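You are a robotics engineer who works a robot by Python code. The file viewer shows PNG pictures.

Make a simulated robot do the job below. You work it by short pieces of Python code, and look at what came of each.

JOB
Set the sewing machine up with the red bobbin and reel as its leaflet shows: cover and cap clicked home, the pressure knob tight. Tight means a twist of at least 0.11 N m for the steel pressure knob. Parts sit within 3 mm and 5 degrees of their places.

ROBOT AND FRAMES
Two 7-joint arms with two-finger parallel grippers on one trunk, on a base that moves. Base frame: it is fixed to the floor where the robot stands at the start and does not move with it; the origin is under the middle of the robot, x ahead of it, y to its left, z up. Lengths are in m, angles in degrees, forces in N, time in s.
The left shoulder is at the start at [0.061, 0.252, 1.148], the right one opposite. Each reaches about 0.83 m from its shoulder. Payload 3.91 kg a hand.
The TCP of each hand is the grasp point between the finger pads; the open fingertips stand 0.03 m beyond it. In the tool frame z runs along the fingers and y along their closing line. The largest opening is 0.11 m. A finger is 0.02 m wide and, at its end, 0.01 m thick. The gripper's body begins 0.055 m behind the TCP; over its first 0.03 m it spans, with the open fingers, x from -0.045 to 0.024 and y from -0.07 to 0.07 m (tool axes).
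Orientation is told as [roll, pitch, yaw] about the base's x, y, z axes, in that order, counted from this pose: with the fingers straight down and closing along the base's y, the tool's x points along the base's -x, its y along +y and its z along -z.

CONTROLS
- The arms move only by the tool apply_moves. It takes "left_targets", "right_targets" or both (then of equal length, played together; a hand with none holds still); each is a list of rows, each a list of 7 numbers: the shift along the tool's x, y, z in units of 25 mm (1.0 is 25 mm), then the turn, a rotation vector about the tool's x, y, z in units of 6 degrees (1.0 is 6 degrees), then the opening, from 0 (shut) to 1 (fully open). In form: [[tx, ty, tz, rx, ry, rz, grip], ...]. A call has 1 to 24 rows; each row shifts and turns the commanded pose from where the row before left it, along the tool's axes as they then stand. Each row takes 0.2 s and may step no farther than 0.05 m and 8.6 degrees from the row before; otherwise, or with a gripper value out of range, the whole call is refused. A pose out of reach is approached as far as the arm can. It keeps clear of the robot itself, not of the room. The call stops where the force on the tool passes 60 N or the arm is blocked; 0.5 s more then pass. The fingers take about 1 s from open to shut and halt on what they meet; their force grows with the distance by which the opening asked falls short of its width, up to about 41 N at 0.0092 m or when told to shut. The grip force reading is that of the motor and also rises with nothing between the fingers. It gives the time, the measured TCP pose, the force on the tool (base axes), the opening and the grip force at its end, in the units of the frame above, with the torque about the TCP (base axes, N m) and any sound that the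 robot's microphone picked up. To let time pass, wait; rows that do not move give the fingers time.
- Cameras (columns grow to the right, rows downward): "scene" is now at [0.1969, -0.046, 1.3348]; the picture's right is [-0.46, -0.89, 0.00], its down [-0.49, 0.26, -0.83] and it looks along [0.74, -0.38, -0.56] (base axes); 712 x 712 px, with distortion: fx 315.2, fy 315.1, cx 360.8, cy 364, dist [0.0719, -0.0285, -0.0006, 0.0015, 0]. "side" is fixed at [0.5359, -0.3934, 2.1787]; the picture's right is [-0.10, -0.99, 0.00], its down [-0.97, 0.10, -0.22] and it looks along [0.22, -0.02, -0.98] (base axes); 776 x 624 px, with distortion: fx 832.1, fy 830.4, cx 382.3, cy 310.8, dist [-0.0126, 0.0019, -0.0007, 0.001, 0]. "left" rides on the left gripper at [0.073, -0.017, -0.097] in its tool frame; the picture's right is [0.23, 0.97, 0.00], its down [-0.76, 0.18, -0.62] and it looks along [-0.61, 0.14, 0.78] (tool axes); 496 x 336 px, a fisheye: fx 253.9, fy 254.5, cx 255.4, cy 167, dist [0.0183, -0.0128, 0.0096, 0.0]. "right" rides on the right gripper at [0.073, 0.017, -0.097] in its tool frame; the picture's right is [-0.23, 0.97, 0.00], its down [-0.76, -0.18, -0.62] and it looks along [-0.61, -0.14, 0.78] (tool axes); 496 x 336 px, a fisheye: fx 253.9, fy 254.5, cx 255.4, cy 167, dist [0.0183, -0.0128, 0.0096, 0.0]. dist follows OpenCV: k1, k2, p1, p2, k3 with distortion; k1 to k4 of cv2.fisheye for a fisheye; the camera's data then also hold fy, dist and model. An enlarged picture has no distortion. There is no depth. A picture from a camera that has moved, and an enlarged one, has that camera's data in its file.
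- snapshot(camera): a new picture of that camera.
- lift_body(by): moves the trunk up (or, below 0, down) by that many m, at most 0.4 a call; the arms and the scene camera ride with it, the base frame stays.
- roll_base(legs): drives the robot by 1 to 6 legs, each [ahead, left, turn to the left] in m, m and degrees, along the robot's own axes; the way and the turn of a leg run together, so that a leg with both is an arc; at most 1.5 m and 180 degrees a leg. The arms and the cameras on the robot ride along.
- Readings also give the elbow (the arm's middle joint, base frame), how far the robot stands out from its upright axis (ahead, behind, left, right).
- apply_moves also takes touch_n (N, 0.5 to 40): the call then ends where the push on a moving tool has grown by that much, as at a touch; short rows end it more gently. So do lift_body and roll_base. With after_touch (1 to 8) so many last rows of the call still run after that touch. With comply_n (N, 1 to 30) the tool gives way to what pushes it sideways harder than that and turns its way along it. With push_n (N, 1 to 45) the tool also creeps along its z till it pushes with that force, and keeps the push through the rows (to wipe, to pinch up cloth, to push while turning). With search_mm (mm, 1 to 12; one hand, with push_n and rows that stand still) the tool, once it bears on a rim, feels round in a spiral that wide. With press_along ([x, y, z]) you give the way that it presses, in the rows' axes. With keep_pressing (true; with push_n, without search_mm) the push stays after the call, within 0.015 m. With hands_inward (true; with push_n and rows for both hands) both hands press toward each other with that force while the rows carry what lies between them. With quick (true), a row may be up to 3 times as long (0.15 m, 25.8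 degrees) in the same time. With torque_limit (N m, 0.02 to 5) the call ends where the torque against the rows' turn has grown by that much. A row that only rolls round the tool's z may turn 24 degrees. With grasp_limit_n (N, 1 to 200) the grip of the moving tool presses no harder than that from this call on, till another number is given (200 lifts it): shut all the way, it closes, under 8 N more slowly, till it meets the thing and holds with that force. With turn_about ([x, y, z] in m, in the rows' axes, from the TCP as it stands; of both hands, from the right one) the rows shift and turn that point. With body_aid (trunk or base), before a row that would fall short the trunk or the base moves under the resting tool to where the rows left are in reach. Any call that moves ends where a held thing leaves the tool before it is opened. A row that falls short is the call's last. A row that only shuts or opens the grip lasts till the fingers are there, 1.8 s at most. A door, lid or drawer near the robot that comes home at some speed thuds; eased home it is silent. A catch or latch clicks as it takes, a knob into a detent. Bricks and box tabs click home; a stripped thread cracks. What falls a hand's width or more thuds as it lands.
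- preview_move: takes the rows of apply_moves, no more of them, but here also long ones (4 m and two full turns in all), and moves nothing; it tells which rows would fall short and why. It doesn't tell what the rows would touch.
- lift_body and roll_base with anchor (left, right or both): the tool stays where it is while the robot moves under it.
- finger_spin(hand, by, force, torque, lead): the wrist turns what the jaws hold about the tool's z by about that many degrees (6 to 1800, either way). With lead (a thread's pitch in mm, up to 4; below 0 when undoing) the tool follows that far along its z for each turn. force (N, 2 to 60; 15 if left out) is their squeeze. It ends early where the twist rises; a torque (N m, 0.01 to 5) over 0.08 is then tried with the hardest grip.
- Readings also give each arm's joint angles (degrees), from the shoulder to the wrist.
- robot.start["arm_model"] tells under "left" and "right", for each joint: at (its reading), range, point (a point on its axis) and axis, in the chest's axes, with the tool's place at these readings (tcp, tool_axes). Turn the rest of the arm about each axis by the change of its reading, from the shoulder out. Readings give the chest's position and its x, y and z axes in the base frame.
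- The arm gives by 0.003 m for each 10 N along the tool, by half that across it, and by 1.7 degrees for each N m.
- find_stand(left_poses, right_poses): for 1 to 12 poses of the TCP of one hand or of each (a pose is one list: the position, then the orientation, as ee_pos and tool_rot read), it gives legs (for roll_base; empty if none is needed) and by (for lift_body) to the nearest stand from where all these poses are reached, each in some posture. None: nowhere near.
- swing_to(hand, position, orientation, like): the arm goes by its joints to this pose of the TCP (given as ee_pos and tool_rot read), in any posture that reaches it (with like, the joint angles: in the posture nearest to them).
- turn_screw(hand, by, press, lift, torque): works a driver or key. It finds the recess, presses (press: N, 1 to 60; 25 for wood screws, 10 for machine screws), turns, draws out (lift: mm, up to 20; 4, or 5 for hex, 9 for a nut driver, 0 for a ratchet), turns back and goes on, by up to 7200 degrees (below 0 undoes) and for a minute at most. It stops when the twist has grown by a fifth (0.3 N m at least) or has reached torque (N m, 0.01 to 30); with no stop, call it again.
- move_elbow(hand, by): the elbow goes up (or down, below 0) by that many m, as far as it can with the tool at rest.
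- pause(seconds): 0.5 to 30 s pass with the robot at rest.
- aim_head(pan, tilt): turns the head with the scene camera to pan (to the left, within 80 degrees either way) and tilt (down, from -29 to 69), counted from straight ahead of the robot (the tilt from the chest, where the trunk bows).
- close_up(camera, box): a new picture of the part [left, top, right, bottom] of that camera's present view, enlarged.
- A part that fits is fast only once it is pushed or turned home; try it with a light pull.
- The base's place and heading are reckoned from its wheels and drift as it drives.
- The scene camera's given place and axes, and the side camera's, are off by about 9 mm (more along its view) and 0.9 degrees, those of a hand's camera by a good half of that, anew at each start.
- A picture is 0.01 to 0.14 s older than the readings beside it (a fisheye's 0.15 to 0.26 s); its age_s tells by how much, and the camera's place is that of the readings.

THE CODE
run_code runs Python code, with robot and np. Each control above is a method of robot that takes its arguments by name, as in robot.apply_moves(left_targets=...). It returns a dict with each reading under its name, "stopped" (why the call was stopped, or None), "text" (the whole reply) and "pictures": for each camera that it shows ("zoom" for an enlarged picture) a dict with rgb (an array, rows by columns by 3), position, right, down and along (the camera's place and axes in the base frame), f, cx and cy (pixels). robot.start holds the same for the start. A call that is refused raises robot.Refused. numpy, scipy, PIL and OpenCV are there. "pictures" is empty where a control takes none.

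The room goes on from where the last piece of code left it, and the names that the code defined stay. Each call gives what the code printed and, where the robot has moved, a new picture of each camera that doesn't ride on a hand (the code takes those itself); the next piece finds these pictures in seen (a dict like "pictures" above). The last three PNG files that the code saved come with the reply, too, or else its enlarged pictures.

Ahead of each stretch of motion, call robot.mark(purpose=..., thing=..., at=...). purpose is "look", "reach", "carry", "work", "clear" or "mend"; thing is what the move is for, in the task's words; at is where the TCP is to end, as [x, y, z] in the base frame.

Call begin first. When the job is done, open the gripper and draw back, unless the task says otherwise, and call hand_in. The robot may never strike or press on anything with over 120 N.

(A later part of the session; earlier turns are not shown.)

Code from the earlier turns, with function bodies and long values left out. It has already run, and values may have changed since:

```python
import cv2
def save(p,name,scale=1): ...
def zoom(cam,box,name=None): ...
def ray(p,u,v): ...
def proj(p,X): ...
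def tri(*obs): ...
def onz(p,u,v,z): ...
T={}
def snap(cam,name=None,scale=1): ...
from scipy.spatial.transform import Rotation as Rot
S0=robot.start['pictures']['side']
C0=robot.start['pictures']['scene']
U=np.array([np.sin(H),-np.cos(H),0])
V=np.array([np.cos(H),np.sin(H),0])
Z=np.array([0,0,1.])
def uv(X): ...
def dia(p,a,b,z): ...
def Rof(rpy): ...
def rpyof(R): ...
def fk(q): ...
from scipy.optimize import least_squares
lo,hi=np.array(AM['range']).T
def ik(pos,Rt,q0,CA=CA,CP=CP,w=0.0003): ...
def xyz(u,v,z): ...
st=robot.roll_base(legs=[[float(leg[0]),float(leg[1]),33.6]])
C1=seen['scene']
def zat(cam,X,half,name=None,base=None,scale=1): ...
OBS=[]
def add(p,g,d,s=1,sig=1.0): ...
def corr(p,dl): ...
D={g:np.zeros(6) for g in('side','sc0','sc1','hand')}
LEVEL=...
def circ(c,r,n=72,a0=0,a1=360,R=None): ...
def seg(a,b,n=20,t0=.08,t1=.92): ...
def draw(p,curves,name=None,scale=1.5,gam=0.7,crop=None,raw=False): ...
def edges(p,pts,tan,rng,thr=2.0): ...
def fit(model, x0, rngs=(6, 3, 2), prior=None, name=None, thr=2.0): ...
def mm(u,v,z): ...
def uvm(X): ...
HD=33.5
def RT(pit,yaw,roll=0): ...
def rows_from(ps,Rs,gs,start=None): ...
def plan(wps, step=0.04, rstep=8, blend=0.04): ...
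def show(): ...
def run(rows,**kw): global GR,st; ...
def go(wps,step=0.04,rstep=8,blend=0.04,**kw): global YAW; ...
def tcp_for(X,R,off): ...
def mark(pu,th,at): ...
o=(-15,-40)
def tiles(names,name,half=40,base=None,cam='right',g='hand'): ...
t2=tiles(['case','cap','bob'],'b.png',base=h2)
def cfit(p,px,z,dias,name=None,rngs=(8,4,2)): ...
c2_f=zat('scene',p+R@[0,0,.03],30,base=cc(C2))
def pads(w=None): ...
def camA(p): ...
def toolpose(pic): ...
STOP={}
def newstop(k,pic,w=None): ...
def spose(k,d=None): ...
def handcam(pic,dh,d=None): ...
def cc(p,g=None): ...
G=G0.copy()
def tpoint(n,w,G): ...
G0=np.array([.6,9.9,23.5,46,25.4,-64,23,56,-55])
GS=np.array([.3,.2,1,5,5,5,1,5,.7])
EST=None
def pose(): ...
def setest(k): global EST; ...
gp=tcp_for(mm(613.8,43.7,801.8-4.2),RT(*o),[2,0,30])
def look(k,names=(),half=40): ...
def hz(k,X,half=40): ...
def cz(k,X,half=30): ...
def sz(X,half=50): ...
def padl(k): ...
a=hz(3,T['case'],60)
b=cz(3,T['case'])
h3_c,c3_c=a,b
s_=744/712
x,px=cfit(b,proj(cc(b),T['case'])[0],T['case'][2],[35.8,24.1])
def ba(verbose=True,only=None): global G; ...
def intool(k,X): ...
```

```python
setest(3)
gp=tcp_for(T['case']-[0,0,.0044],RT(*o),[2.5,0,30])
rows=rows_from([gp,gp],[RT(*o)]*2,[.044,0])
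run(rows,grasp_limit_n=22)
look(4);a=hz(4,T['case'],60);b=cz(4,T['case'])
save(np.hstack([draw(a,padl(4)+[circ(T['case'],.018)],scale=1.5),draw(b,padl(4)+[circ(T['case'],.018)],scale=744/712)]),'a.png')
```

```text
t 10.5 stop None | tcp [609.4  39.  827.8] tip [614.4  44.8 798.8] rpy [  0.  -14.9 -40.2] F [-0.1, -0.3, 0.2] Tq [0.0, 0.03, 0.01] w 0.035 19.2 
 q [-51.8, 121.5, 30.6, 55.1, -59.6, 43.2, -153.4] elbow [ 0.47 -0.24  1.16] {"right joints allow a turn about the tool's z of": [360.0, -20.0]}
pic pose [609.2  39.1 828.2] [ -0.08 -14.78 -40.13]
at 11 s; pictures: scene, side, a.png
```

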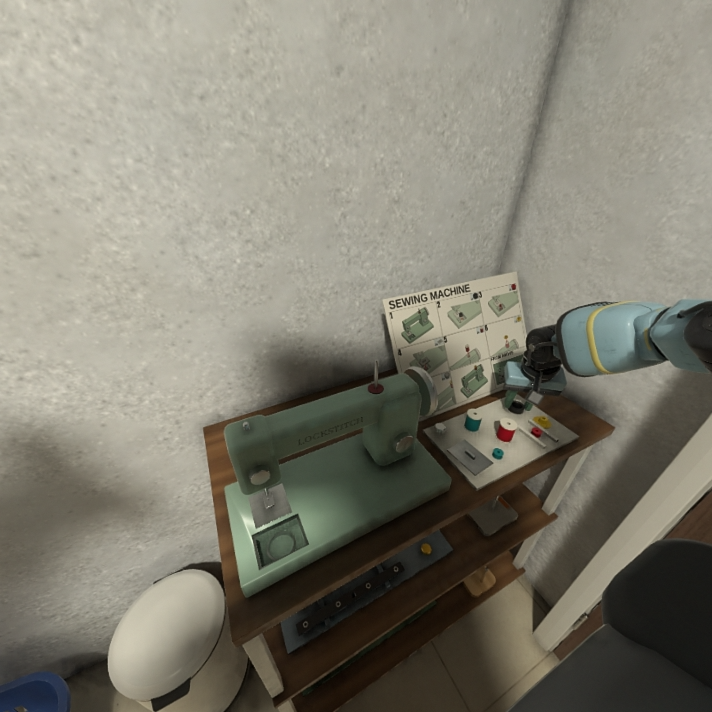

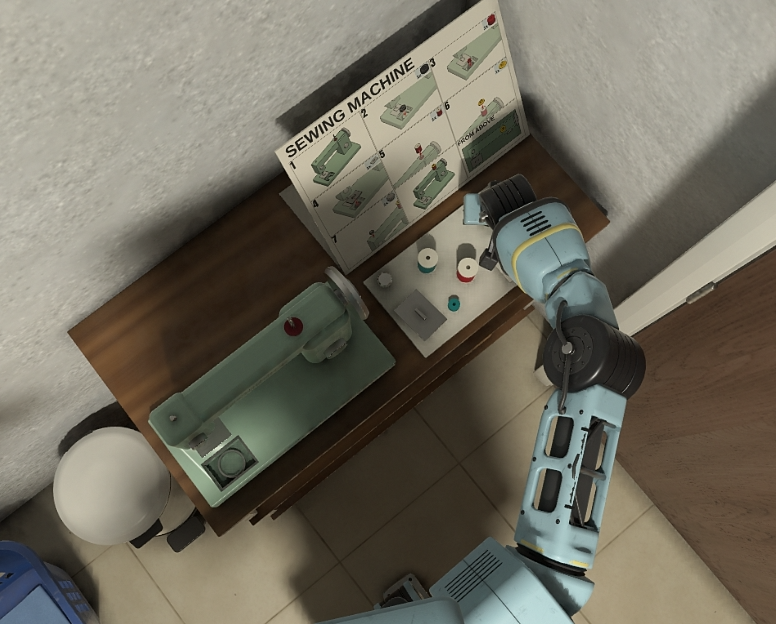

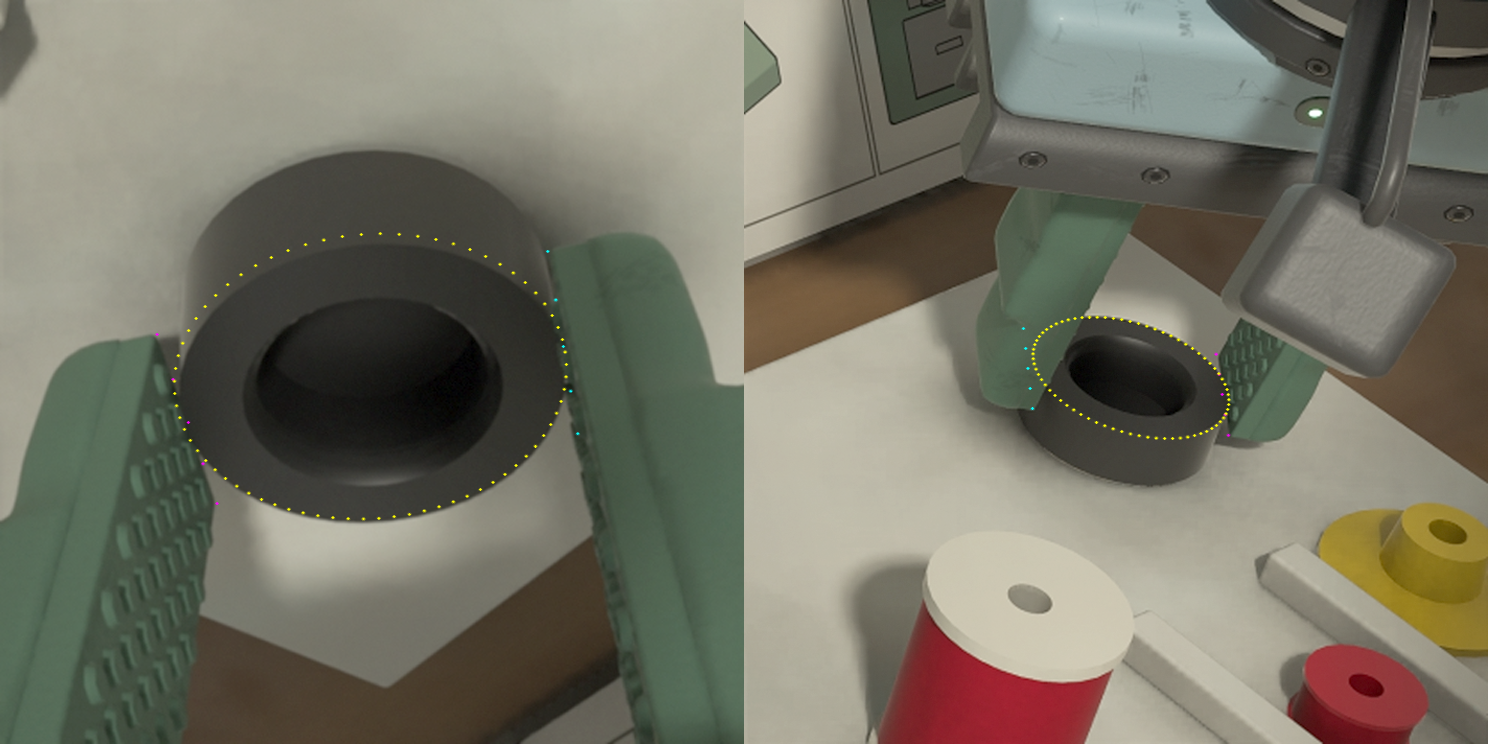

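```python
def tiltR(x): return Rot.from_rotvec(np.radians(x[3])*U+np.radians(x[4])*V).as_matrix()
def body(x,spec):
    # spec: (pic, dia, dz, a0, a1)
    R=tiltR(x);return [(p,circ(mm(*x[:3])+R@[0,0,dz/1000],d/2000,max(12,int((a1-a0)/5)),a0,a1,R)) for p,d,dz,a0,a1 in spec]
def held(k,spec,x0,name='a.png',rngs=(8,4,2),prior=None,thr=2.0):
    x=fit(lambda x:body(x,spec),x0,rngs=rngs,name=name,prior=prior,thr=thr);p,R=spose(k)
    off=R.T@(mm(*x[:3])-p)*1000;ax=R.T@tiltR(x)@Z
    print('in tool',off.round(2),'level at pitch %.2f roll %.2f'%(np.degrees(np.arcsin(ax[0])),np.degrees(np.arctan2(ax[1],-ax[2]))));return x,off,ax
h4_c,c4_c=a,b
x,off,ax=held(4,[(a,35.8,0,0,360),(a,24.1,0,0,360),(a,35.8,-13,170,290),(b,35.8,0,170,440),(b,24.1,0,0,360),(b,35.8,-13,160,270)],[*uvm(T['case']),0,0])
x3,_,_=held(3,[(h3_c,35.8,0,0,360),(h3_c,24.1,0,0,360),(h3_c,35.8,-13,170,290)],[*uvm(T['case']),0,0],name=None)
x3,_,_=held(4,[(a,35.8,0,0,360),(a,24.1,0,0,360),(a,35.8,-13,170,290)],[*uvm(T['case']),0,0],name=None)
def wellc(): return (T['w_bl']+T['w_br']+T['w_fr']+T['w_fl'])/4
print(uvm(wellc()))
p,R=pose();o2=(-15,-0.6)
hv=tcp_for(wellc()+[0,0,.013+.012],RT(*o2),off)
wp=[(p+[0,0,.085],o,0),(mm(400,-100,925),(-15,-28),0),(mm(150,-75,915),(-15,-8),0),(hv+[0,0,.035]-V*.008,o2,0),(hv,o2,0)]
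rows,X=plan(wp,blend=.06);print(len(rows));print(robot.preview_move(right_targets=rows)['text'])
```

```text
fit [613.69  44.37 801.71   0.2   -0.07] med 0.43 n 278
in tool [ 0.08  0.03 27.36] level at pitch -14.57 roll -0.16
fit [613.54  44.29 801.1    0.14   0.07] med 0.31 n 160
in tool [ 1.17 -1.42 25.42] level at pitch -15.13 roll 0.06
fit [613.63  44.38 801.77   0.06  -0.14] med 0.34 n 152
in tool [ 0.09  0.08 27.3 ] level at pitch -14.64 roll -0.00
[  9.1804  -9.1066 816.0757]
20
right hand would fall short: row 18, 19, 20 (row 18: joint 1, 2 at its end (1 is at the shoulder); short by 0.015 m and 1.0 degrees; another posture of the arm reaches the last pose; with body_aid the robot looks for a place from which the rows are in reach)
at 11 s; pictures: scene, side, a.png
```

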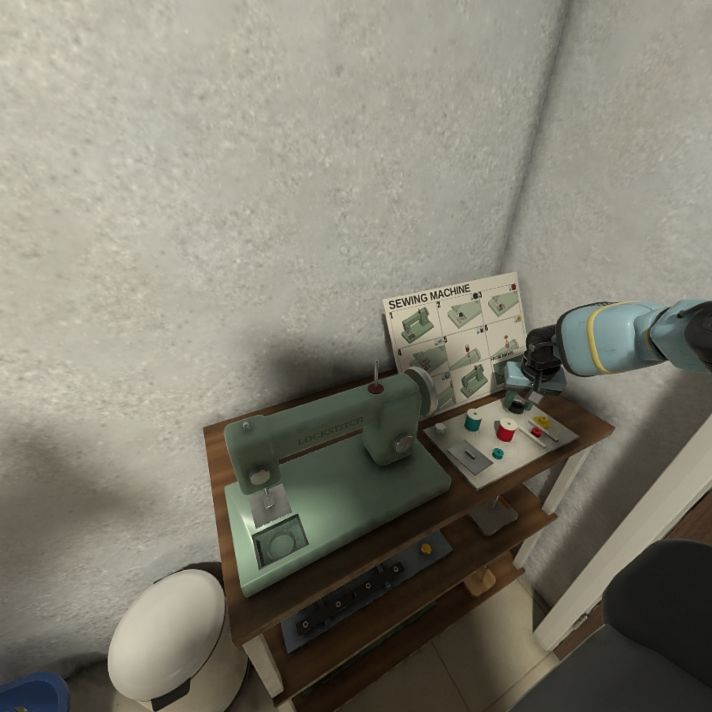

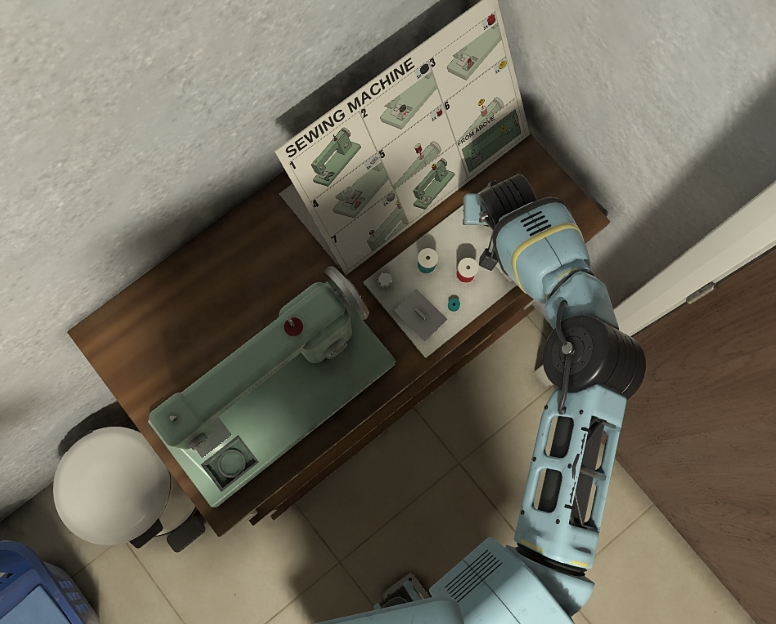

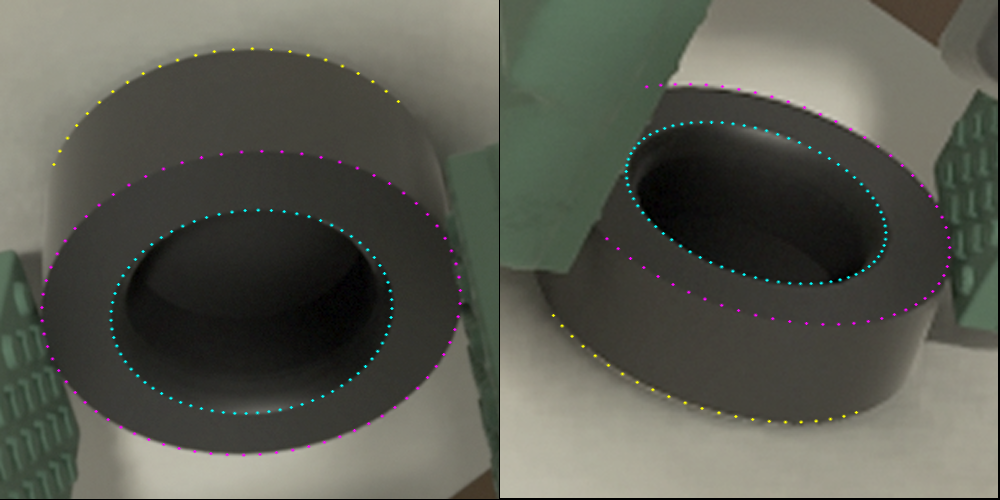

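```python
CA1=np.array(st['chest axes']).T;CP1=np.array(st['chest position'])
def fkw(q):
    p,R,pts=fk(q);return CA1@p+CP1,CA1@R,pts@CA1.T+CP1
def ike(pos,Rt,q0,ez):
    def f(q):
        p,R,pts=fkw(q);return np.r_[(p-pos)*10,Rot.from_matrix(R@Rt.T).as_rotvec()*2,(pts[3][2]-ez)*.5]
    s=least_squares(f,np.clip(q0,lo+1,hi-1),bounds=(lo,hi));return s.x,np.linalg.norm(s.fun[:6])
def simswing(q0,q1,n=9):
    for t in np.linspace(0,1,n):
        p,R,pts=fkw(q0+(q1-q0)*t);print('  ',uvm(p).round(0),(rpyof(R)-[0,0,HD]).round(0),'elb',uvm(pts[3]).round(0),'wr',uvm(pts[5]).round(0))
qn=np.array(st['right_joint angles']);print(uvm(fkw(qn)[0]))
for A,oa in ((mm(590,20,920),o),(mm(500,-80,930),(-15,-35))):
  q0,e=ike(A,RT(*oa),qn,1.21);print('q0',q0.round(),e)
  for B,ob,ez in ((mm(60,-80,915),(-15,-5),1.05),(mm(60,-80,915),(-15,-5),1.13),(mm(250,-110,930),(-15,-15),1.08)):
    q1,e=ike(B,RT(*ob),np.array([90,25,-80,110,-110,80,-100.]),ez);print(' q1',q1.round(),e);simswing(q0,q1,7)
```

```text
[610.6899  38.7396 827.2611]
q0 [ -29.  113.   27.   72.  -77.   55. -142.] 2.3444616097366844e-12
 q1 [  95.   35.  -78.  128. -119.  101.  -88.] 4.148461762247717e-15
   [590.  20. 920.] [ -0. -15. -40.] elb [ 496. -301. 1210.] wr [ 558.  -18. 1104.]
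   [609. -79. 884.] [ -1.  -7. -51.] elb [ 522. -373. 1184.] wr [ 588.  -93. 1072.]
   [ 543. -126.  819.] [  0.   3. -56.] elb [ 527. -408. 1120.] wr [ 552. -121. 1009.]
   [ 418. -117.  778.] [  3.  11. -50.] elb [ 511. -392. 1047.] wr [ 452. -100.  964.]
   [273. -85. 791.] [  6.  12. -37.] elb [ 475. -328.  999.] wr [312. -67. 976.]
   [146. -70. 847.] [  6.   2. -21.] elb [ 423. -240.  998.] wr [ 168.  -70. 1036.]
   [ 60. -80. 915.] [ -0. -15.  -5.] elb [ 359. -158. 1050.] wr [  56. -129. 1099.]
 q1 [ 113.   35.  -97.  128. -112.   87.  -81.] 1.180514435391306e-09
   [590.  20. 920.] [ -0. -15. -40.] elb [ 496. -301. 1210.] wr [ 558.  -18. 1104.]
   [610. -75. 887.] [  2.  -8. -54.] elb [ 522. -375. 1186.] wr [ 591.  -95. 1075.]
   [ 535. -110.  819.] [  5.   2. -59.] elb [ 527. -406. 1121.] wr [ 550. -120. 1008.]
   [393. -88. 784.] [  9.  11. -52.] elb [ 510. -378. 1052.] wr [440. -90. 968.]
   [236. -59. 808.] [ 13.  12. -38.] elb [ 475. -302. 1020.] wr [292. -55. 990.]
   [114. -60. 865.] [ 11.   2. -21.] elb [ 424. -211. 1046.] wr [ 150.  -67. 1051.]
   [ 60. -80. 915.] [ -0. -15.  -5.] elb [ 362. -144. 1130.] wr [  56. -129. 1099.]
 q1 [  78.   71.  -57.  139. -114.   94. -102.] 4.043196865775406e-10
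   [590.  20. 920.] [ -0. -15. -40.] elb [ 496. -301. 1210.] wr [ 558.  -18. 1104.]
   [586. -44. 917.] [ -2. -11. -43.] elb [ 513. -350. 1210.] wr [ 557.  -64. 1103.]
   [550. -88. 897.] [ -3.  -6. -44.] elb [ 524. -387. 1187.] wr [ 530.  -96. 1086.]
   [ 485. -108.  878.] [ -2.  -2. -41.] elb [ 528. -403. 1151.] wr [ 476. -110. 1068.]
   [ 405. -110.  875.] [ -0.  -2. -35.] elb [ 525. -394. 1113.] wr [ 401. -115. 1065.]
   [ 322. -107.  894.] [  1.  -6. -26.] elb [ 516. -362. 1086.] wr [ 316. -127. 1083.]
   [ 250. -110.  930.] [  0. -15. -15.] elb [ 500. -315. 1080.] wr [ 237. -158. 1114.]
q0 [  30.  102.  -21.  110.  -97.   62. -124.] 8.470408154327132e-10
 q1 [  95.   35.  -78.  128. -119.  101.  -88.] 4.148461762247717e-15
   [500. -80. 930.] [ -0. -15. -35.] elb [ 522. -409. 1210.] wr [ 472. -120. 1114.]
   [445. -90. 881.] [  4.  -8. -38.] elb [ 528. -405. 1145.] wr [ 440. -119. 1068.]
   [368. -85. 850.] [  7.  -2. -36.] elb [ 519. -377. 1087.] wr [ 381. -105. 1039.]
   [281. -75. 843.] [  8.  -0. -31.] elb [ 496. -330. 1045.] wr [ 304.  -88. 1032.]
   [196. -69. 857.] [  8.  -1. -23.] elb [ 460. -272. 1023.] wr [ 218.  -83. 1045.]
   [120. -70. 883.] [  5.  -6. -14.] elb [ 414. -212. 1025.] wr [ 132.  -95. 1071.]
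   [ 60. -80. 915.] [ -0. -15.  -5.] elb [ 359. -158. 1050.] wr [  56. -129. 1099.]
 q1 [ 113.   35.  -97.  128. -112.   87.  -81.] 1.180514435391306e-09
   [500. -80. 930.] [ -0. -15. -35.] elb [ 522. -409. 1210.] wr [ 472. -120. 1114.]
   [440. -85. 881.] [  7.  -8. -40.] elb [ 528. -405. 1146.] wr [ 440. -120. 1068.]
   [352. -74. 854.] [ 11.  -2. -38.] elb [ 519. -372. 1092.] wr [ 378. -102. 1040.]
   [255. -62. 853.] [ 14.   1. -32.] elb [ 496. -317. 1059.] wr [ 295.  -84. 1037.]
   [166. -60. 870.] [ 13.  -1. -24.] elb [ 460. -253. 1054.] wr [ 205.  -79. 1055.]
   [ 99. -69. 893.] [  9.  -6. -14.] elb [ 415. -191. 1079.] wr [ 122.  -95. 1080.]
   [ 60. -80. 915.] [ -0. -15.  -5.] elb [ 362. -144. 1130.] wr [  56. -129. 1099.]
 q1 [  78.   71.  -57.  139. -114.   94. -102.] 4.043196865775406e-10
   [500. -80. 930.] [ -0. -15. -35.] elb [ 522. -409. 1210.] wr [ 472. -120. 1114.]
   [462. -93. 912.] [  1. -12. -34.] elb [ 527. -412. 1180.] wr [ 443. -126. 1098.]
   [ 419. -100.  901.] [  2.  -9. -32.] elb [ 528. -406. 1151.] wr [ 407. -129. 1088.]
   [ 374. -103.  898.] [  2.  -9. -29.] elb [ 526. -393. 1125.] wr [ 366. -131. 1086.]
   [ 329. -105.  902.] [  2.  -9. -25.] elb [ 520. -372. 1103.] wr [ 323. -135. 1090.]
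   [ 287. -107.  914.] [  1. -11. -20.] elb [ 512. -346. 1088.] wr [ 279. -143. 1100.]
   [ 250. -110.  930.] [  0. -15. -15.] elb [ 500. -315. 1080.] wr [ 237. -158. 1114.]
at 11 s; pictures: none, as the robot has not moved
```

```python
for u_,v_,z_ in [(480,-60,925),(480,-100,925),(480,-140,925),(450,-120,900),(500,-160,900),(420,-60,925),(500,-120,960)]:
    wp=[(p+[0,0,.075],o,0),(mm(u_,v_,z_),(-15,-32),0),(mm(150,-75,915),(-15,-8),0),(hv+[0,0,.035]-V*.008,o2,0),(hv-[0,0,.04],o2,0)]
    p,R=pose();wp[0]=(p+[0,0,.075],o,0)
    rows,X=plan(wp,blend=.06);print(u_,v_,z_,len(rows),robot.preview_move(right_targets=rows[:24])['text'][:150])
```

```text
480 -60 925 20 right hand would fall short: row 17, 18, 19, 20 (row 17: joint 1, 2 at its end (1 is at the shoulder); short by 0.007 m and 0.0 degrees; another postu
480 -100 925 21 right hand would fall short: row 18, 19, 20, 21 (row 18: joint 1, 2 at its end (1 is at the shoulder); short by 0.009 m and 0.0 degrees; another postu
480 -140 925 22 right hand would fall short: row 19, 20, 21, 22 (row 19: joint 1, 2 at its end (1 is at the shoulder); short by 0.01 m and 0.0 degrees; another postur
450 -120 900 21 right hand would fall short: row 18, 19, 20, 21 (row 18: joint 1, 2 at its end (1 is at the shoulder); short by 0.009 m and 0.0 degrees; another postu
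500 -160 900 22 right hand would fall short: row 19, 20, 21, 22 (row 19: joint 1, 2 at its end (1 is at the shoulder); short by 0.007 m and 0.0 degrees; another postu
420 -60 925 20 right hand would fall short: row 17, 18, 19, 20 (row 17: joint 1, 2 at its end (1 is at the shoulder); short by 0.009 m and 0.0 degrees; another postu
500 -120 960 22 right hand would fall short: row 19, 20, 21, 22 (row 19: joint 1, 2 at its end (1 is at the shoulder); short by 0.009 m and 0.0 degrees; another postu
at 11 s; pictures: scene, side
```

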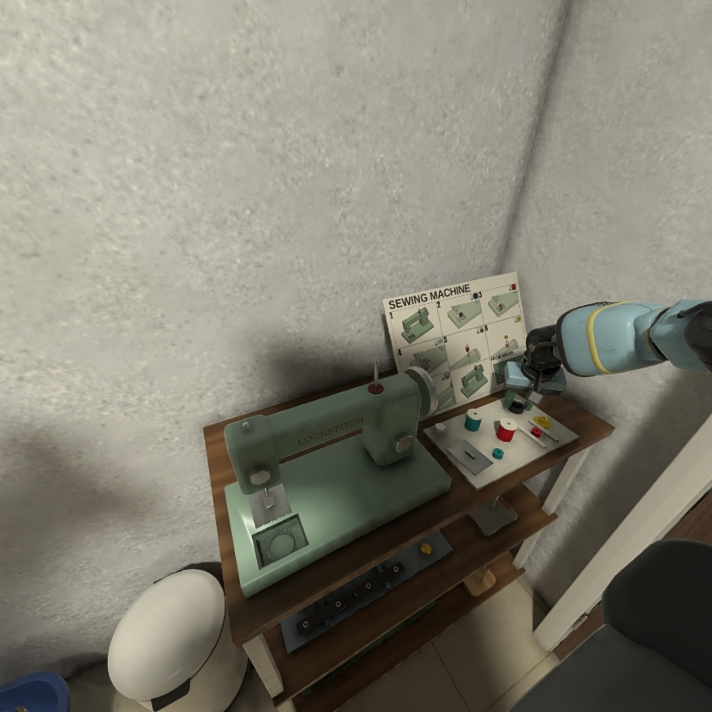

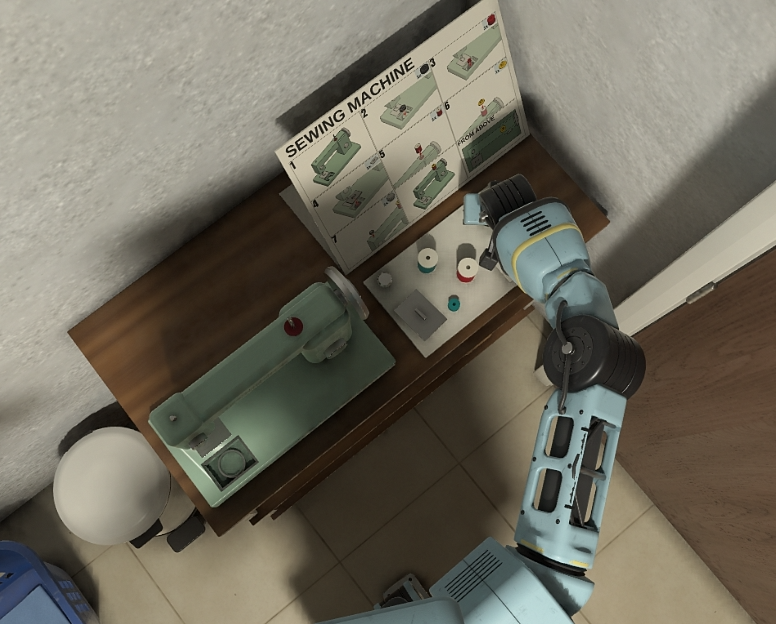

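```python
p,R=pose()
mark('carry','bobbin case',hv-[0,0,.034])
go([(p+[0,0,.085],o,0),(mm(490,-100,955),(-15,-33),0)],blend=.05)
qn=np.array(st['right_joint angles']);CA1=np.array(st['chest axes']).T;CP1=np.array(st['chest position'])
for B,ob,ez in ((mm(260,-110,945),(-15,-15),1.08),(mm(300,-120,950),(-15,-18),1.06)):
    q1,e=ike(B,RT(*ob),np.array([78,71,-57,139,-114,94,-102.]),ez);print(' q1',q1.round(),e);simswing(qn,q1,7)
look(5);p,R=spose(5);a=hz(5,p+R@off/1000,60)
x,off5,ax=held(5,[(a,35.8,0,0,360),(a,24.1,0,0,360),(a,35.8,-13,170,290)],[*uvm(p+R@off/1000),0,0])
```

```text
t 12.6 stop None | tcp [ 489.7 -102.   955.7] tip [494.1 -95.4 926.8] rpy [ -0.2 -15.3 -33.3] F [-0.2, 0.3, -0.6] Tq [-0.02, -0.02, 0.02] w 0.035 19.4 
 q [1.9, 74.4, 33.2, 115.2, -111.3, 93.7, -132.0] elbow [ 0.52 -0.44  1.07] {"right joints allow a turn about the tool's z of": [310.0, -40.0]}
 q1 [  75.   71.  -50.  139. -112.   96. -104.] 4.141661995363314e-13
   [ 491. -101.  955.] [ -0. -15. -33.] elb [ 520. -439. 1071.] wr [ 463. -143. 1139.]
   [445. -92. 946.] [  1. -14. -31.] elb [ 518. -421. 1062.] wr [ 425. -135. 1130.]
   [399. -86. 941.] [  3. -14. -28.] elb [ 515. -401. 1056.] wr [ 385. -130. 1126.]
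   [356. -84. 940.] [  3. -14. -25.] elb [ 512. -381. 1056.] wr [ 346. -130. 1124.]
   [318. -88. 941.] [  3. -14. -22.] elb [ 509. -360. 1059.] wr [ 309. -134. 1125.]
   [285. -97. 943.] [  2. -14. -18.] elb [ 506. -341. 1068.] wr [ 276. -144. 1127.]
   [ 260. -110.  945.] [  0. -15. -15.] elb [ 503. -323. 1080.] wr [ 247. -158. 1129.]
 q1 [  48.   73.  -19.  139. -112.  100. -111.] 3.293241004501456e-14
   [ 491. -101.  955.] [ -0. -15. -33.] elb [ 520. -439. 1071.] wr [ 463. -143. 1139.]
   [455. -98. 951.] [  0. -15. -31.] elb [ 519. -428. 1065.] wr [ 431. -140. 1134.]
   [420. -96. 948.] [  1. -14. -29.] elb [ 517. -416. 1060.] wr [ 400. -139. 1132.]
   [387. -98. 947.] [  1. -14. -26.] elb [ 515. -403. 1058.] wr [ 369. -142. 1131.]
   [ 355. -102.  947.] [  1. -14. -24.] elb [ 514. -390. 1057.] wr [ 339. -147. 1131.]
   [ 326. -110.  948.] [  1. -15. -21.] elb [ 512. -377. 1057.] wr [ 311. -155. 1132.]
   [ 300. -120.  950.] [  0. -15. -18.] elb [ 510. -365. 1060.] wr [ 285. -167. 1134.]
pic pose [ 489.7 -101.7  955. ] [ -0.18 -15.21 -33.14]
fit [493.47 -95.94 928.58   0.36  -0.4 ] med 0.41 n 151
in tool [ 0.26  0.06 27.35] level at pitch -14.69 roll -0.04
at 13 s; pictures: scene, side, a.png
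```

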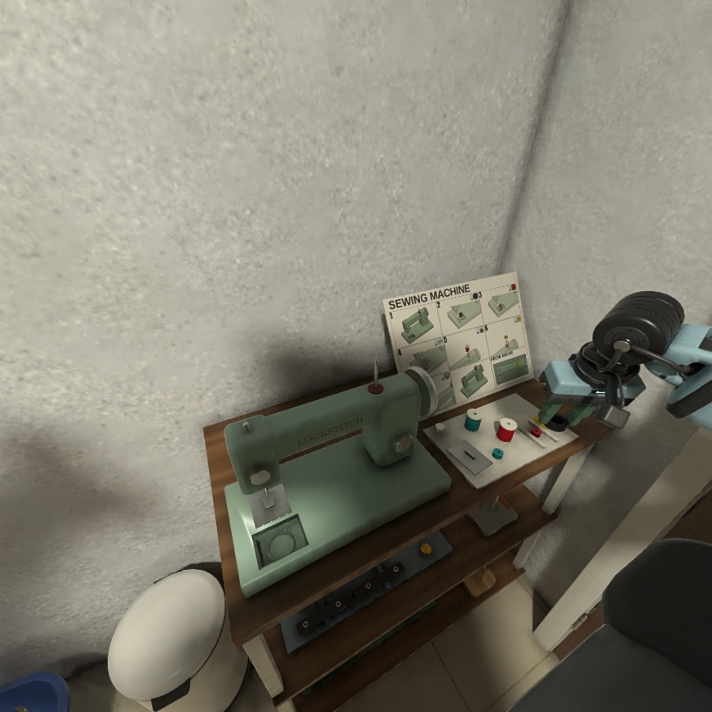

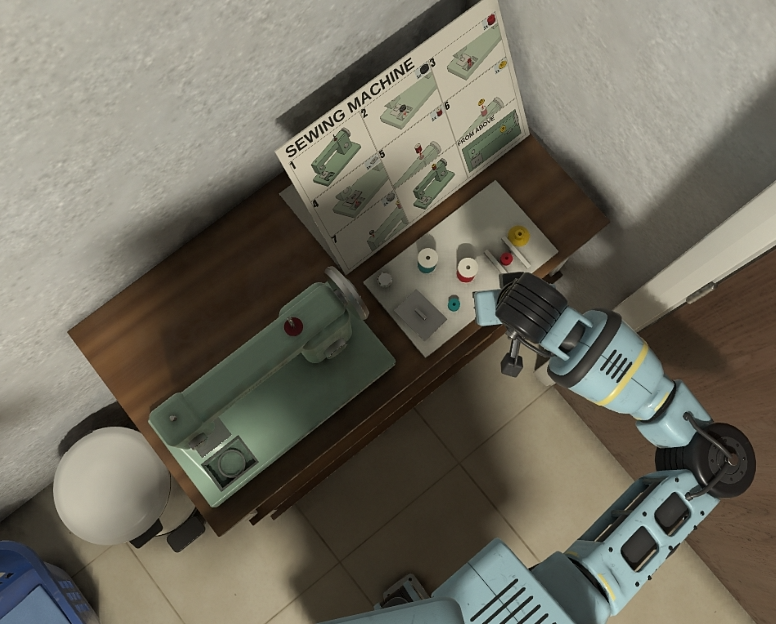

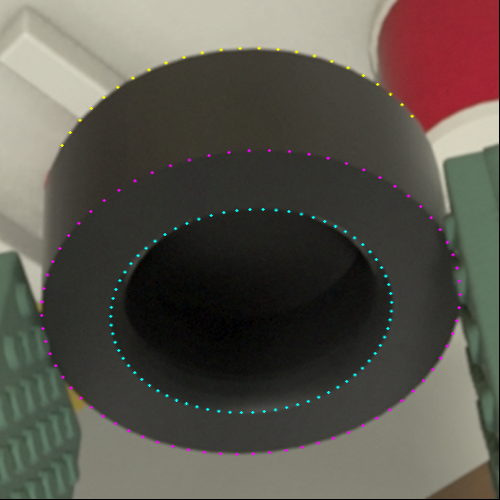

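```python
h=STOP[5]['h'];draw(h,[np.array([T[n] for n in('reel','tealreel','tealbob','knob','cov1','cov2','cov3','cov4','felt','pin')])],'a.png',2)
covc=lambda:(T['cov1']+T['cov2']+T['cov3']+T['cov4'])/4
h5_cov=hz(5,covc(),55);h5_reel=hz(5,(T['reel']+T['tealreel'])/2,45);h5_knob=hz(5,T['knob'],28)
save(np.hstack([draw(h5_cov,[np.array([T['cov%d'%i] for i in(1,2,3,4)])],scale=1.5),draw(h5_reel,[np.array([T['reel'],T['tealreel']])],scale=1.5)]),'b.png')
draw(h5_knob,[T['knob'][None]],'c.png')
o2=(-14.7,-0.6);hv=tcp_for(wellc()+[0,0,.013+.016],RT(*o2),off5)-V*.003
wp=[(mm(150,-80,925),(-15,-8),0),(hv+[0,0,.03]-V*.012,o2,0),(hv,o2,0)]
rows,X=plan(wp+[(hv-[0,0,.04],o2,0)],blend=.06);print(len(rows));print(robot.preview_move(right_targets=rows)['text'])
```

```text
15
every row is in reach
at 13 s; pictures: scene, side, a.png, b.png, c.png
```

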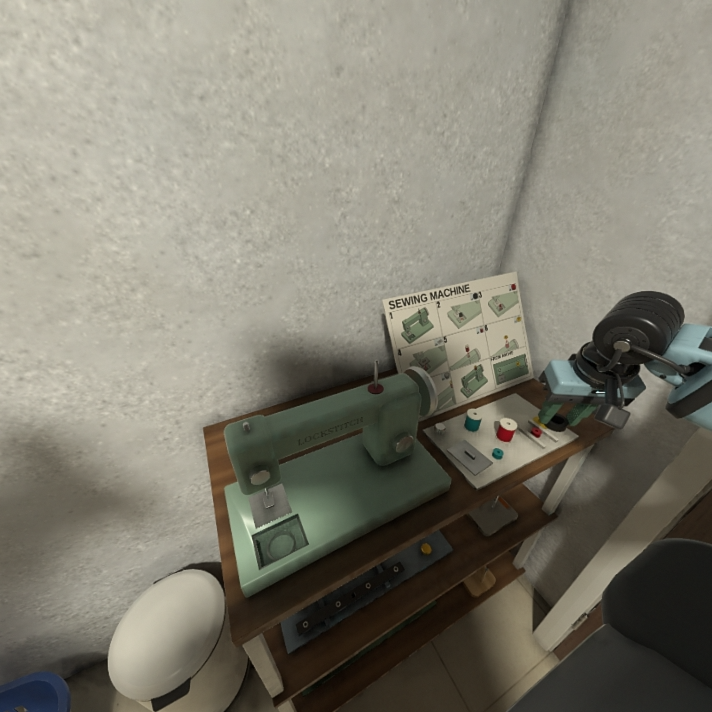

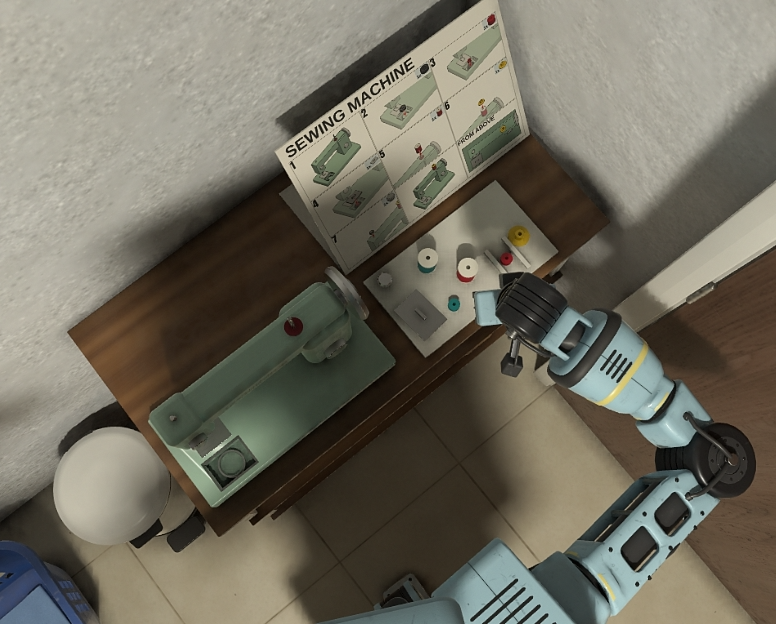

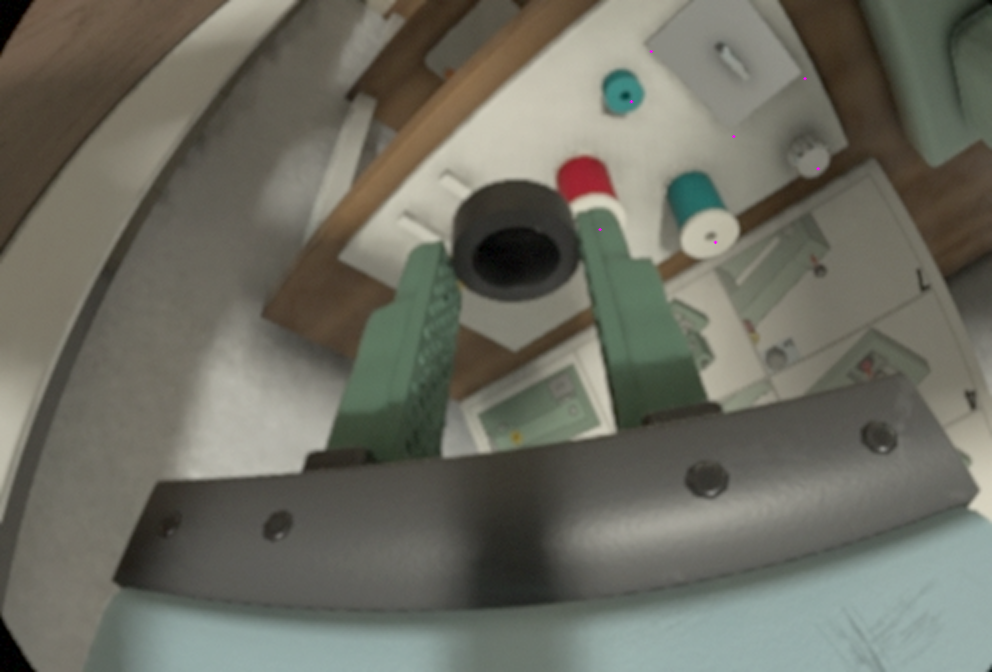

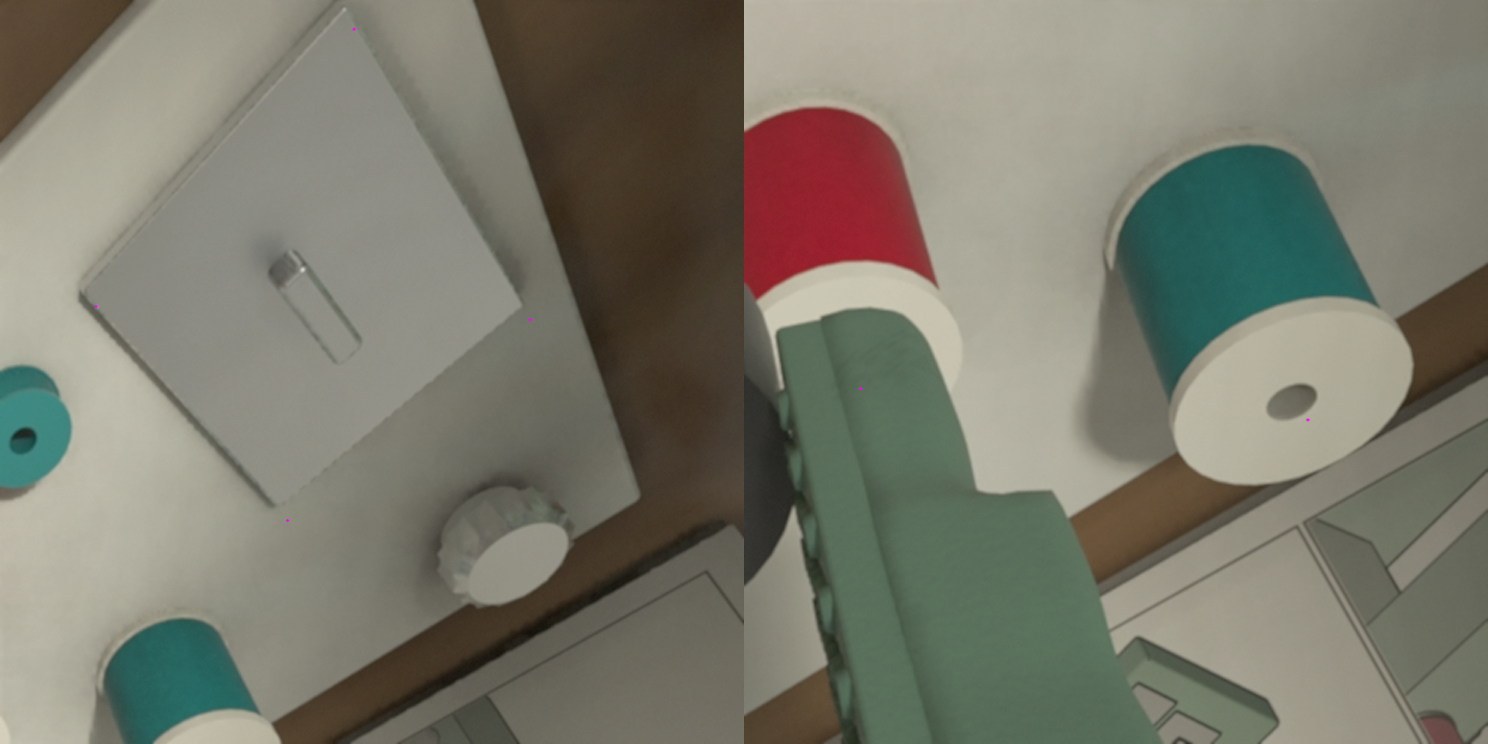

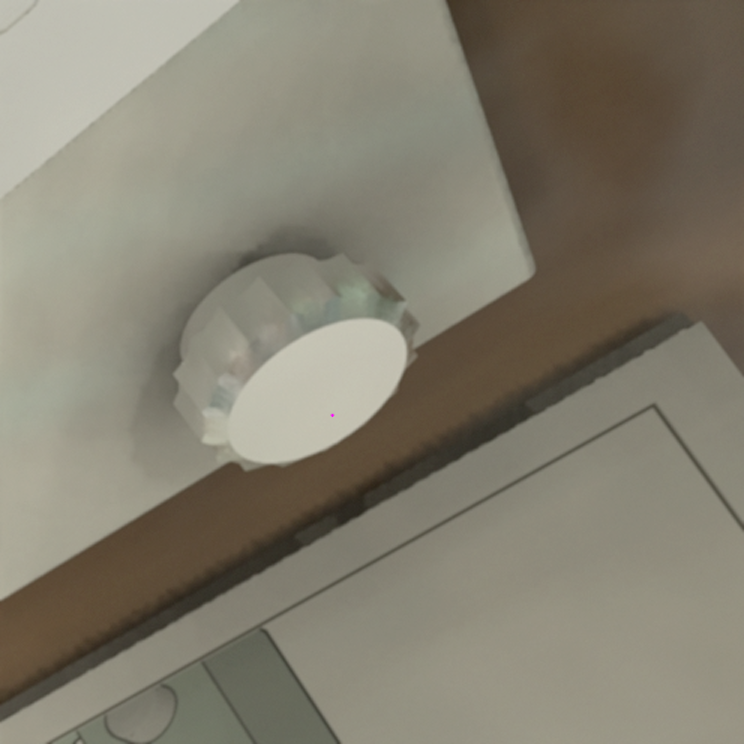

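```python
add(h5_cov,'hand',dict(cov2=(81,293),cov3=(345,9),cov4=(521,305),cov1=(277,507),tealbob=(22.5,440)),1.5,1)
add(h5_reel,'hand',dict(tealreel=(1291.5-744,401.5)),1.5,.8)
add(h5_knob,'hand',dict(knob=(317,393)),1.5,1.2)
def tps(k,ns):
    p,R=spose(k);return np.array([p+R@tpoint(n,STOP[k]['w'],G) for n in ns])
p,R=spose(5);c5=cz(5,p+R@[0,0,-.02],48);ns=['s1','s2','s3','s4','bp','pp','mp']
draw(c5,[tps(5,ns),np.array([T['bob'],T['cap']])],'a.png',1.5);print(dict(zip(ns,(proj(cc(c5),tps(5,ns))*1.5).round())))
print(st['chest position'],st['robot x, y, heading'],STOP[5]['C']['position'])
```

```text
{'s1': array([405., 479.]), 's2': array([565., 488.]), 's3': array([958., 511.]), 's4': array([1121.,  520.]), 'bp': array([303., 506.]), 'pp': array([301., 758.]), 'mp': array([543., 773.])}
[0.2065, -0.3513, 1.1569] [0.1714, -0.3732, 33.4] [ 0.3593 -0.3031  1.3351]
at 13 s; pictures: a.png
```

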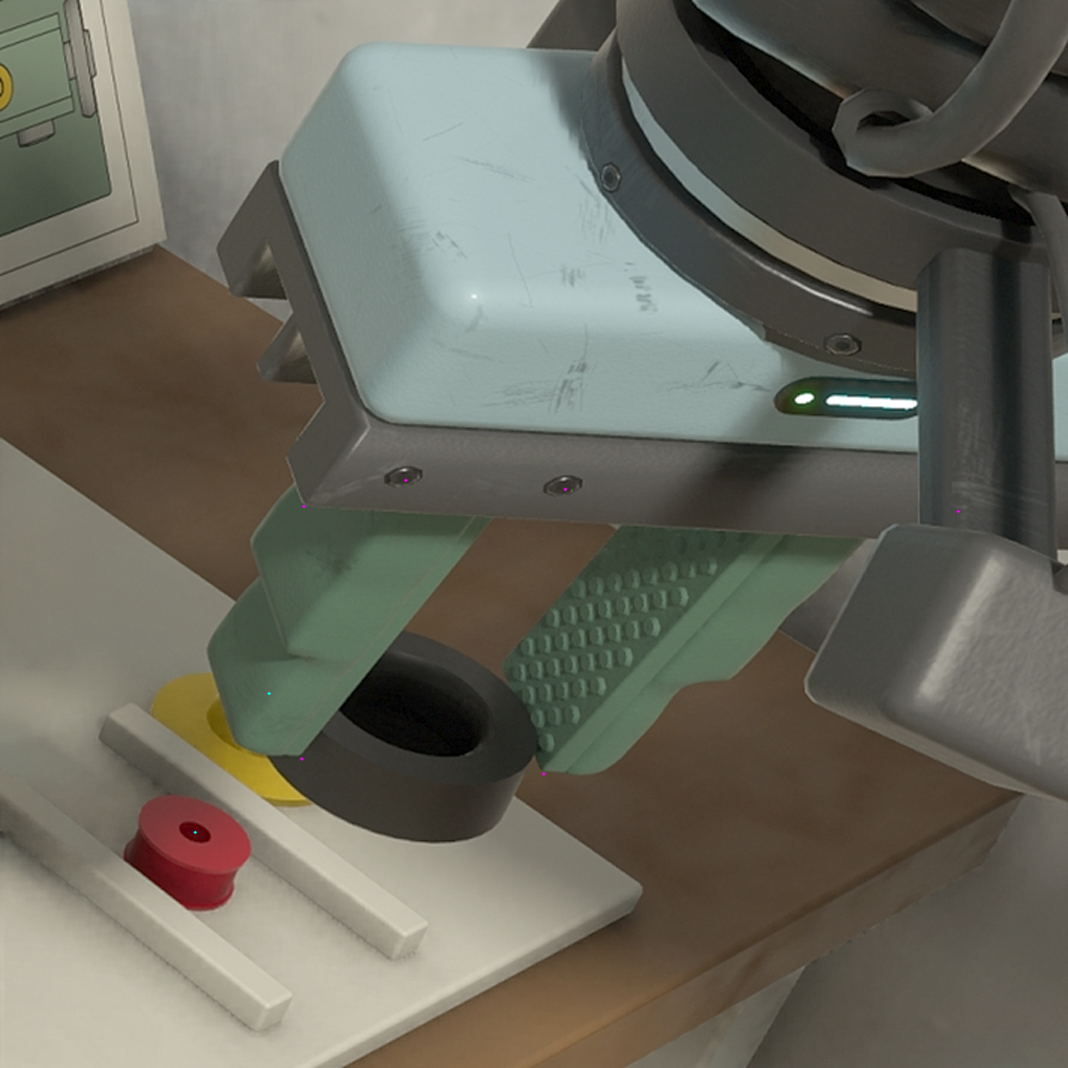

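```python
import time
time.sleep(1)
hh=snap('right');print(hh['age_s'],uvm(toolpose(hh)[0]),uvm(STOP[5]['p']),uvm(toolpose(h5_cov)[0]))
g=lambda p:cv2.cvtColor(p['rgb'][10:130,300:440],cv2.COLOR_RGB2GRAY).astype(np.float32)
print(cv2.phaseCorrelate(g(hh),g(STOP[5]['h'])))
add(c5,'sc1',{'@5:s1':(403.5,476.5),'@5:s2':(563,485.5),'@5:bp':(301,505),'@5:pp':(300,755),'@5:mp':(541,770),'bob':(194.5,832)},1.5,1)
ba()
```

```text
0.219 [ 489.6637 -101.7241  955.0415] [ 489.6637 -101.7241  955.0415] [ 489.6637 -101.7241  955.0415]
((0.0064225639362121, -0.00646772202399859), 0.9956233319309022)
rms 0.7760375605206573
big sc1 None @3:pp [3.9 0.5]
big sc1 None @3:mp [4.7 0.2]
stop 3 [ 1.01 -1.19  0.2   0.22  0.01  0.04 50.36] [609.2  40.8 825.7] [  0.16 -15.18 -40.21]
stop 4 [ 0.  0. -0. -0. -0.  0. 35.] [609.2  39.1 828.2] [ -0.08 -14.78 -40.13]
stop 5 [ 0.06  0.52  0.73  0.2  -0.53 -0.04 34.96] [ 489.3 -101.4  955.8] [  0.02 -15.74 -33.24]
side [ 2.34 -4.14  6.3  -0.27  0.32  0.27] [2.38 3.17 2.54 0.13 0.1  0.08]
sc0 [ 9.7   5.55 11.87 -0.2   0.79  0.13] [1.44 1.13 2.01 0.06 0.08 0.07]
sc1 [ 7.79  8.14  8.32 -0.22  0.64  0.03] [1.12 0.92 1.3  0.07 0.08 0.07]
hand [-0.72  0.74  6.04 -0.   -0.36 -0.27] [0.16 0.22 0.36 0.09 0.06 0.04]
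G [  0.69   9.74  23.4   46.    25.26 -63.77  22.43  55.49 -54.94]
bob [584.3 -33.5 799.6] [0.6 0.6 0.7]
cap [629.9 -15.4 801.9] [0.6 0.6 0.7]
case [613.   43.3 801.9] [0.7 0.5 0.7]
cov1 [431.5  25.4 791. ] [0.7 0.6 0.7]
cov2 [437.9 -48.6 791. ] [0.6 0.5 0.7]
cov3 [384.1 -53.5 791. ] [0.6 0.5 0.7]
cov4 [377.5  20.1 790.9] [0.6 0.6 0.7]
felt [219.7  64.4 984.8] [0.9 0.8 0.8]
knob [398.5  70.1 805.8] [0.7 0.6 0.7]
np_fl [-19.8  25.  815.7] [0.9 1.2 1.1]
np_fr [ 39.5  24.3 815.7] [0.9 1.1 1.1]
pin [ 219.7   64.4 1042.6] [0.9 0.8 0.9]
reel [514.2  -8.3 831.5] [0.6 0.5 0.7]
stud [  6.3  66.3 999.2] [1.  1.2 1. ]
tealbob [462.  -37.8 799.6] [0.6 0.5 0.7]
tealreel [473.5  47.1 831.5] [0.7 0.5 0.7]
w_bl [-28.1  18.4 815.6] [0.9 1.2 1. ]
w_br [ 47.6  17.8 815.6] [0.9 1.1 1. ]
w_fl [-28.6 -36.9 815.7] [0.9 1.2 1. ]
w_fr [ 46.9 -37.7 815.6] [0.8 1.  1. ]
at 13 s; pictures: none, as the robot has not moved
```

```python
st=robot.pause(seconds=0.5);show()
hh=snap('right');print(hh['age_s'],uvm(toolpose(hh)[0]),rpyof(toolpose(hh)[1])-[0,0,HD])
print(cv2.phaseCorrelate(g(hh),g(STOP[5]['h'])))
```

```text
t 13.1 stop None | tcp [ 489.8 -102.1  955.3] tip [494.2 -95.5 926.3] rpy [ -0.2 -15.2 -33.3] F [0.2, -0.1, 0.3] Tq [-0.03, 0.0, 0.03] w 0.035 19.5 
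 q [1.8, 74.4, 33.2, 115.1, -111.2, 93.7, -132.1] elbow [ 0.52 -0.44  1.07] {'left_mean force': [0.23, -0.27, 0.28], 'right_mean force': [0.13, 0.18, -0.32]}
0.194 [ 489.7893 -101.6925  954.7042] [ -0.184  -15.1276 -33.1306]
((-1.0322298953884825, -1.3599537864841693), 0.5043716945030071)
at 13 s; pictures: scene, side
```

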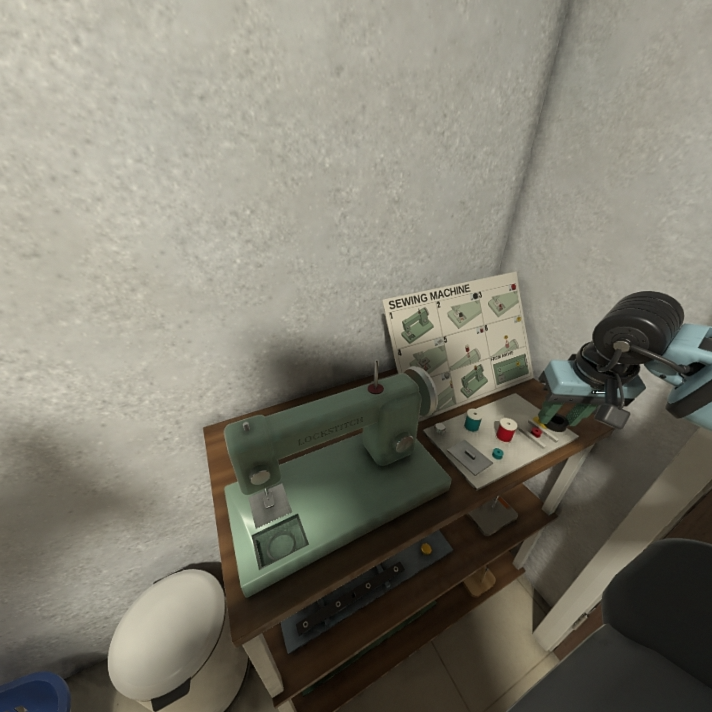

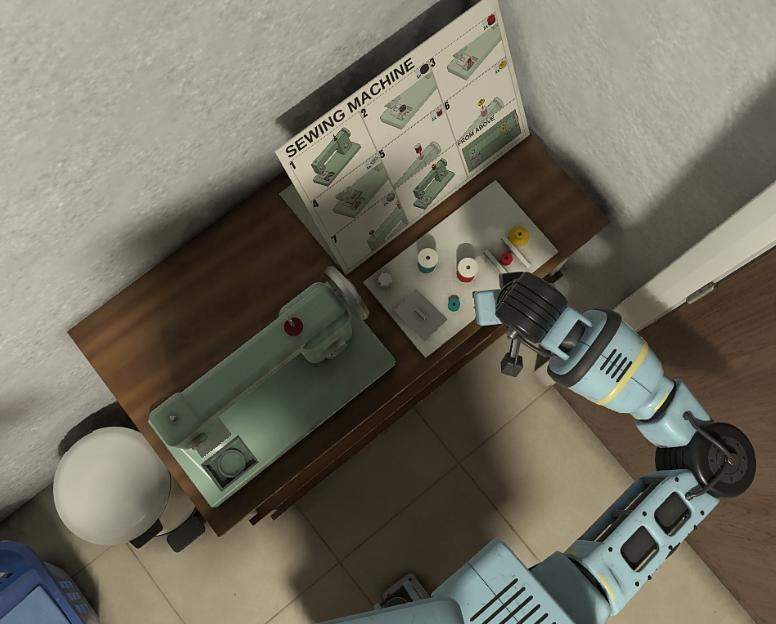

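```python
OBS[:]=[o_ for o_ in OBS if not(o_[1]=='hand' and o_[0].get('k') in(2,3,5) and o_[2][0]!='@')]
look(6)
h6_cov=hz(6,covc(),55);h6_reel=hz(6,T['tealreel'],30);h6_knob=hz(6,T['knob'],28);h6_tb=hz(6,T['tealbob'],28)
def cobs(p,n,dias,sig=1,rngs=(12,6,3,2),name=None,px=None):
    x,px=cfit(p,proj(cc(p),T[n])[0] if px is None else px,T[n][2],dias,name=name,rngs=rngs);add(p,p['g'],{n:px},sig=sig);return draw(p,[circ(mm(*x),d/2000) for d in dias]+[T[n][None]],crop=30)
ims=[cobs(h6_reel,'tealreel',[7.2]),cobs(h6_knob,'knob',[20.5]),cobs(h6_tb,'tealbob',[5.7])]
save(np.hstack(ims),'a.png')
draw(h6_cov,[np.array([T['cov%d'%i] for i in(1,2,3,4)])],'b.png',scale=2)
```

```text
pic pose [ 489.8 -101.7  954.7] [ -0.18 -15.13 -33.13]
fit [473.72  48.31 830.07] med 0.23 n 72
fit [399.32  65.77 809.27] med 0.24 n 72
fit [461.87 -39.12 801.82] med 0.02 n 72
at 13 s; pictures: a.png, b.png
```

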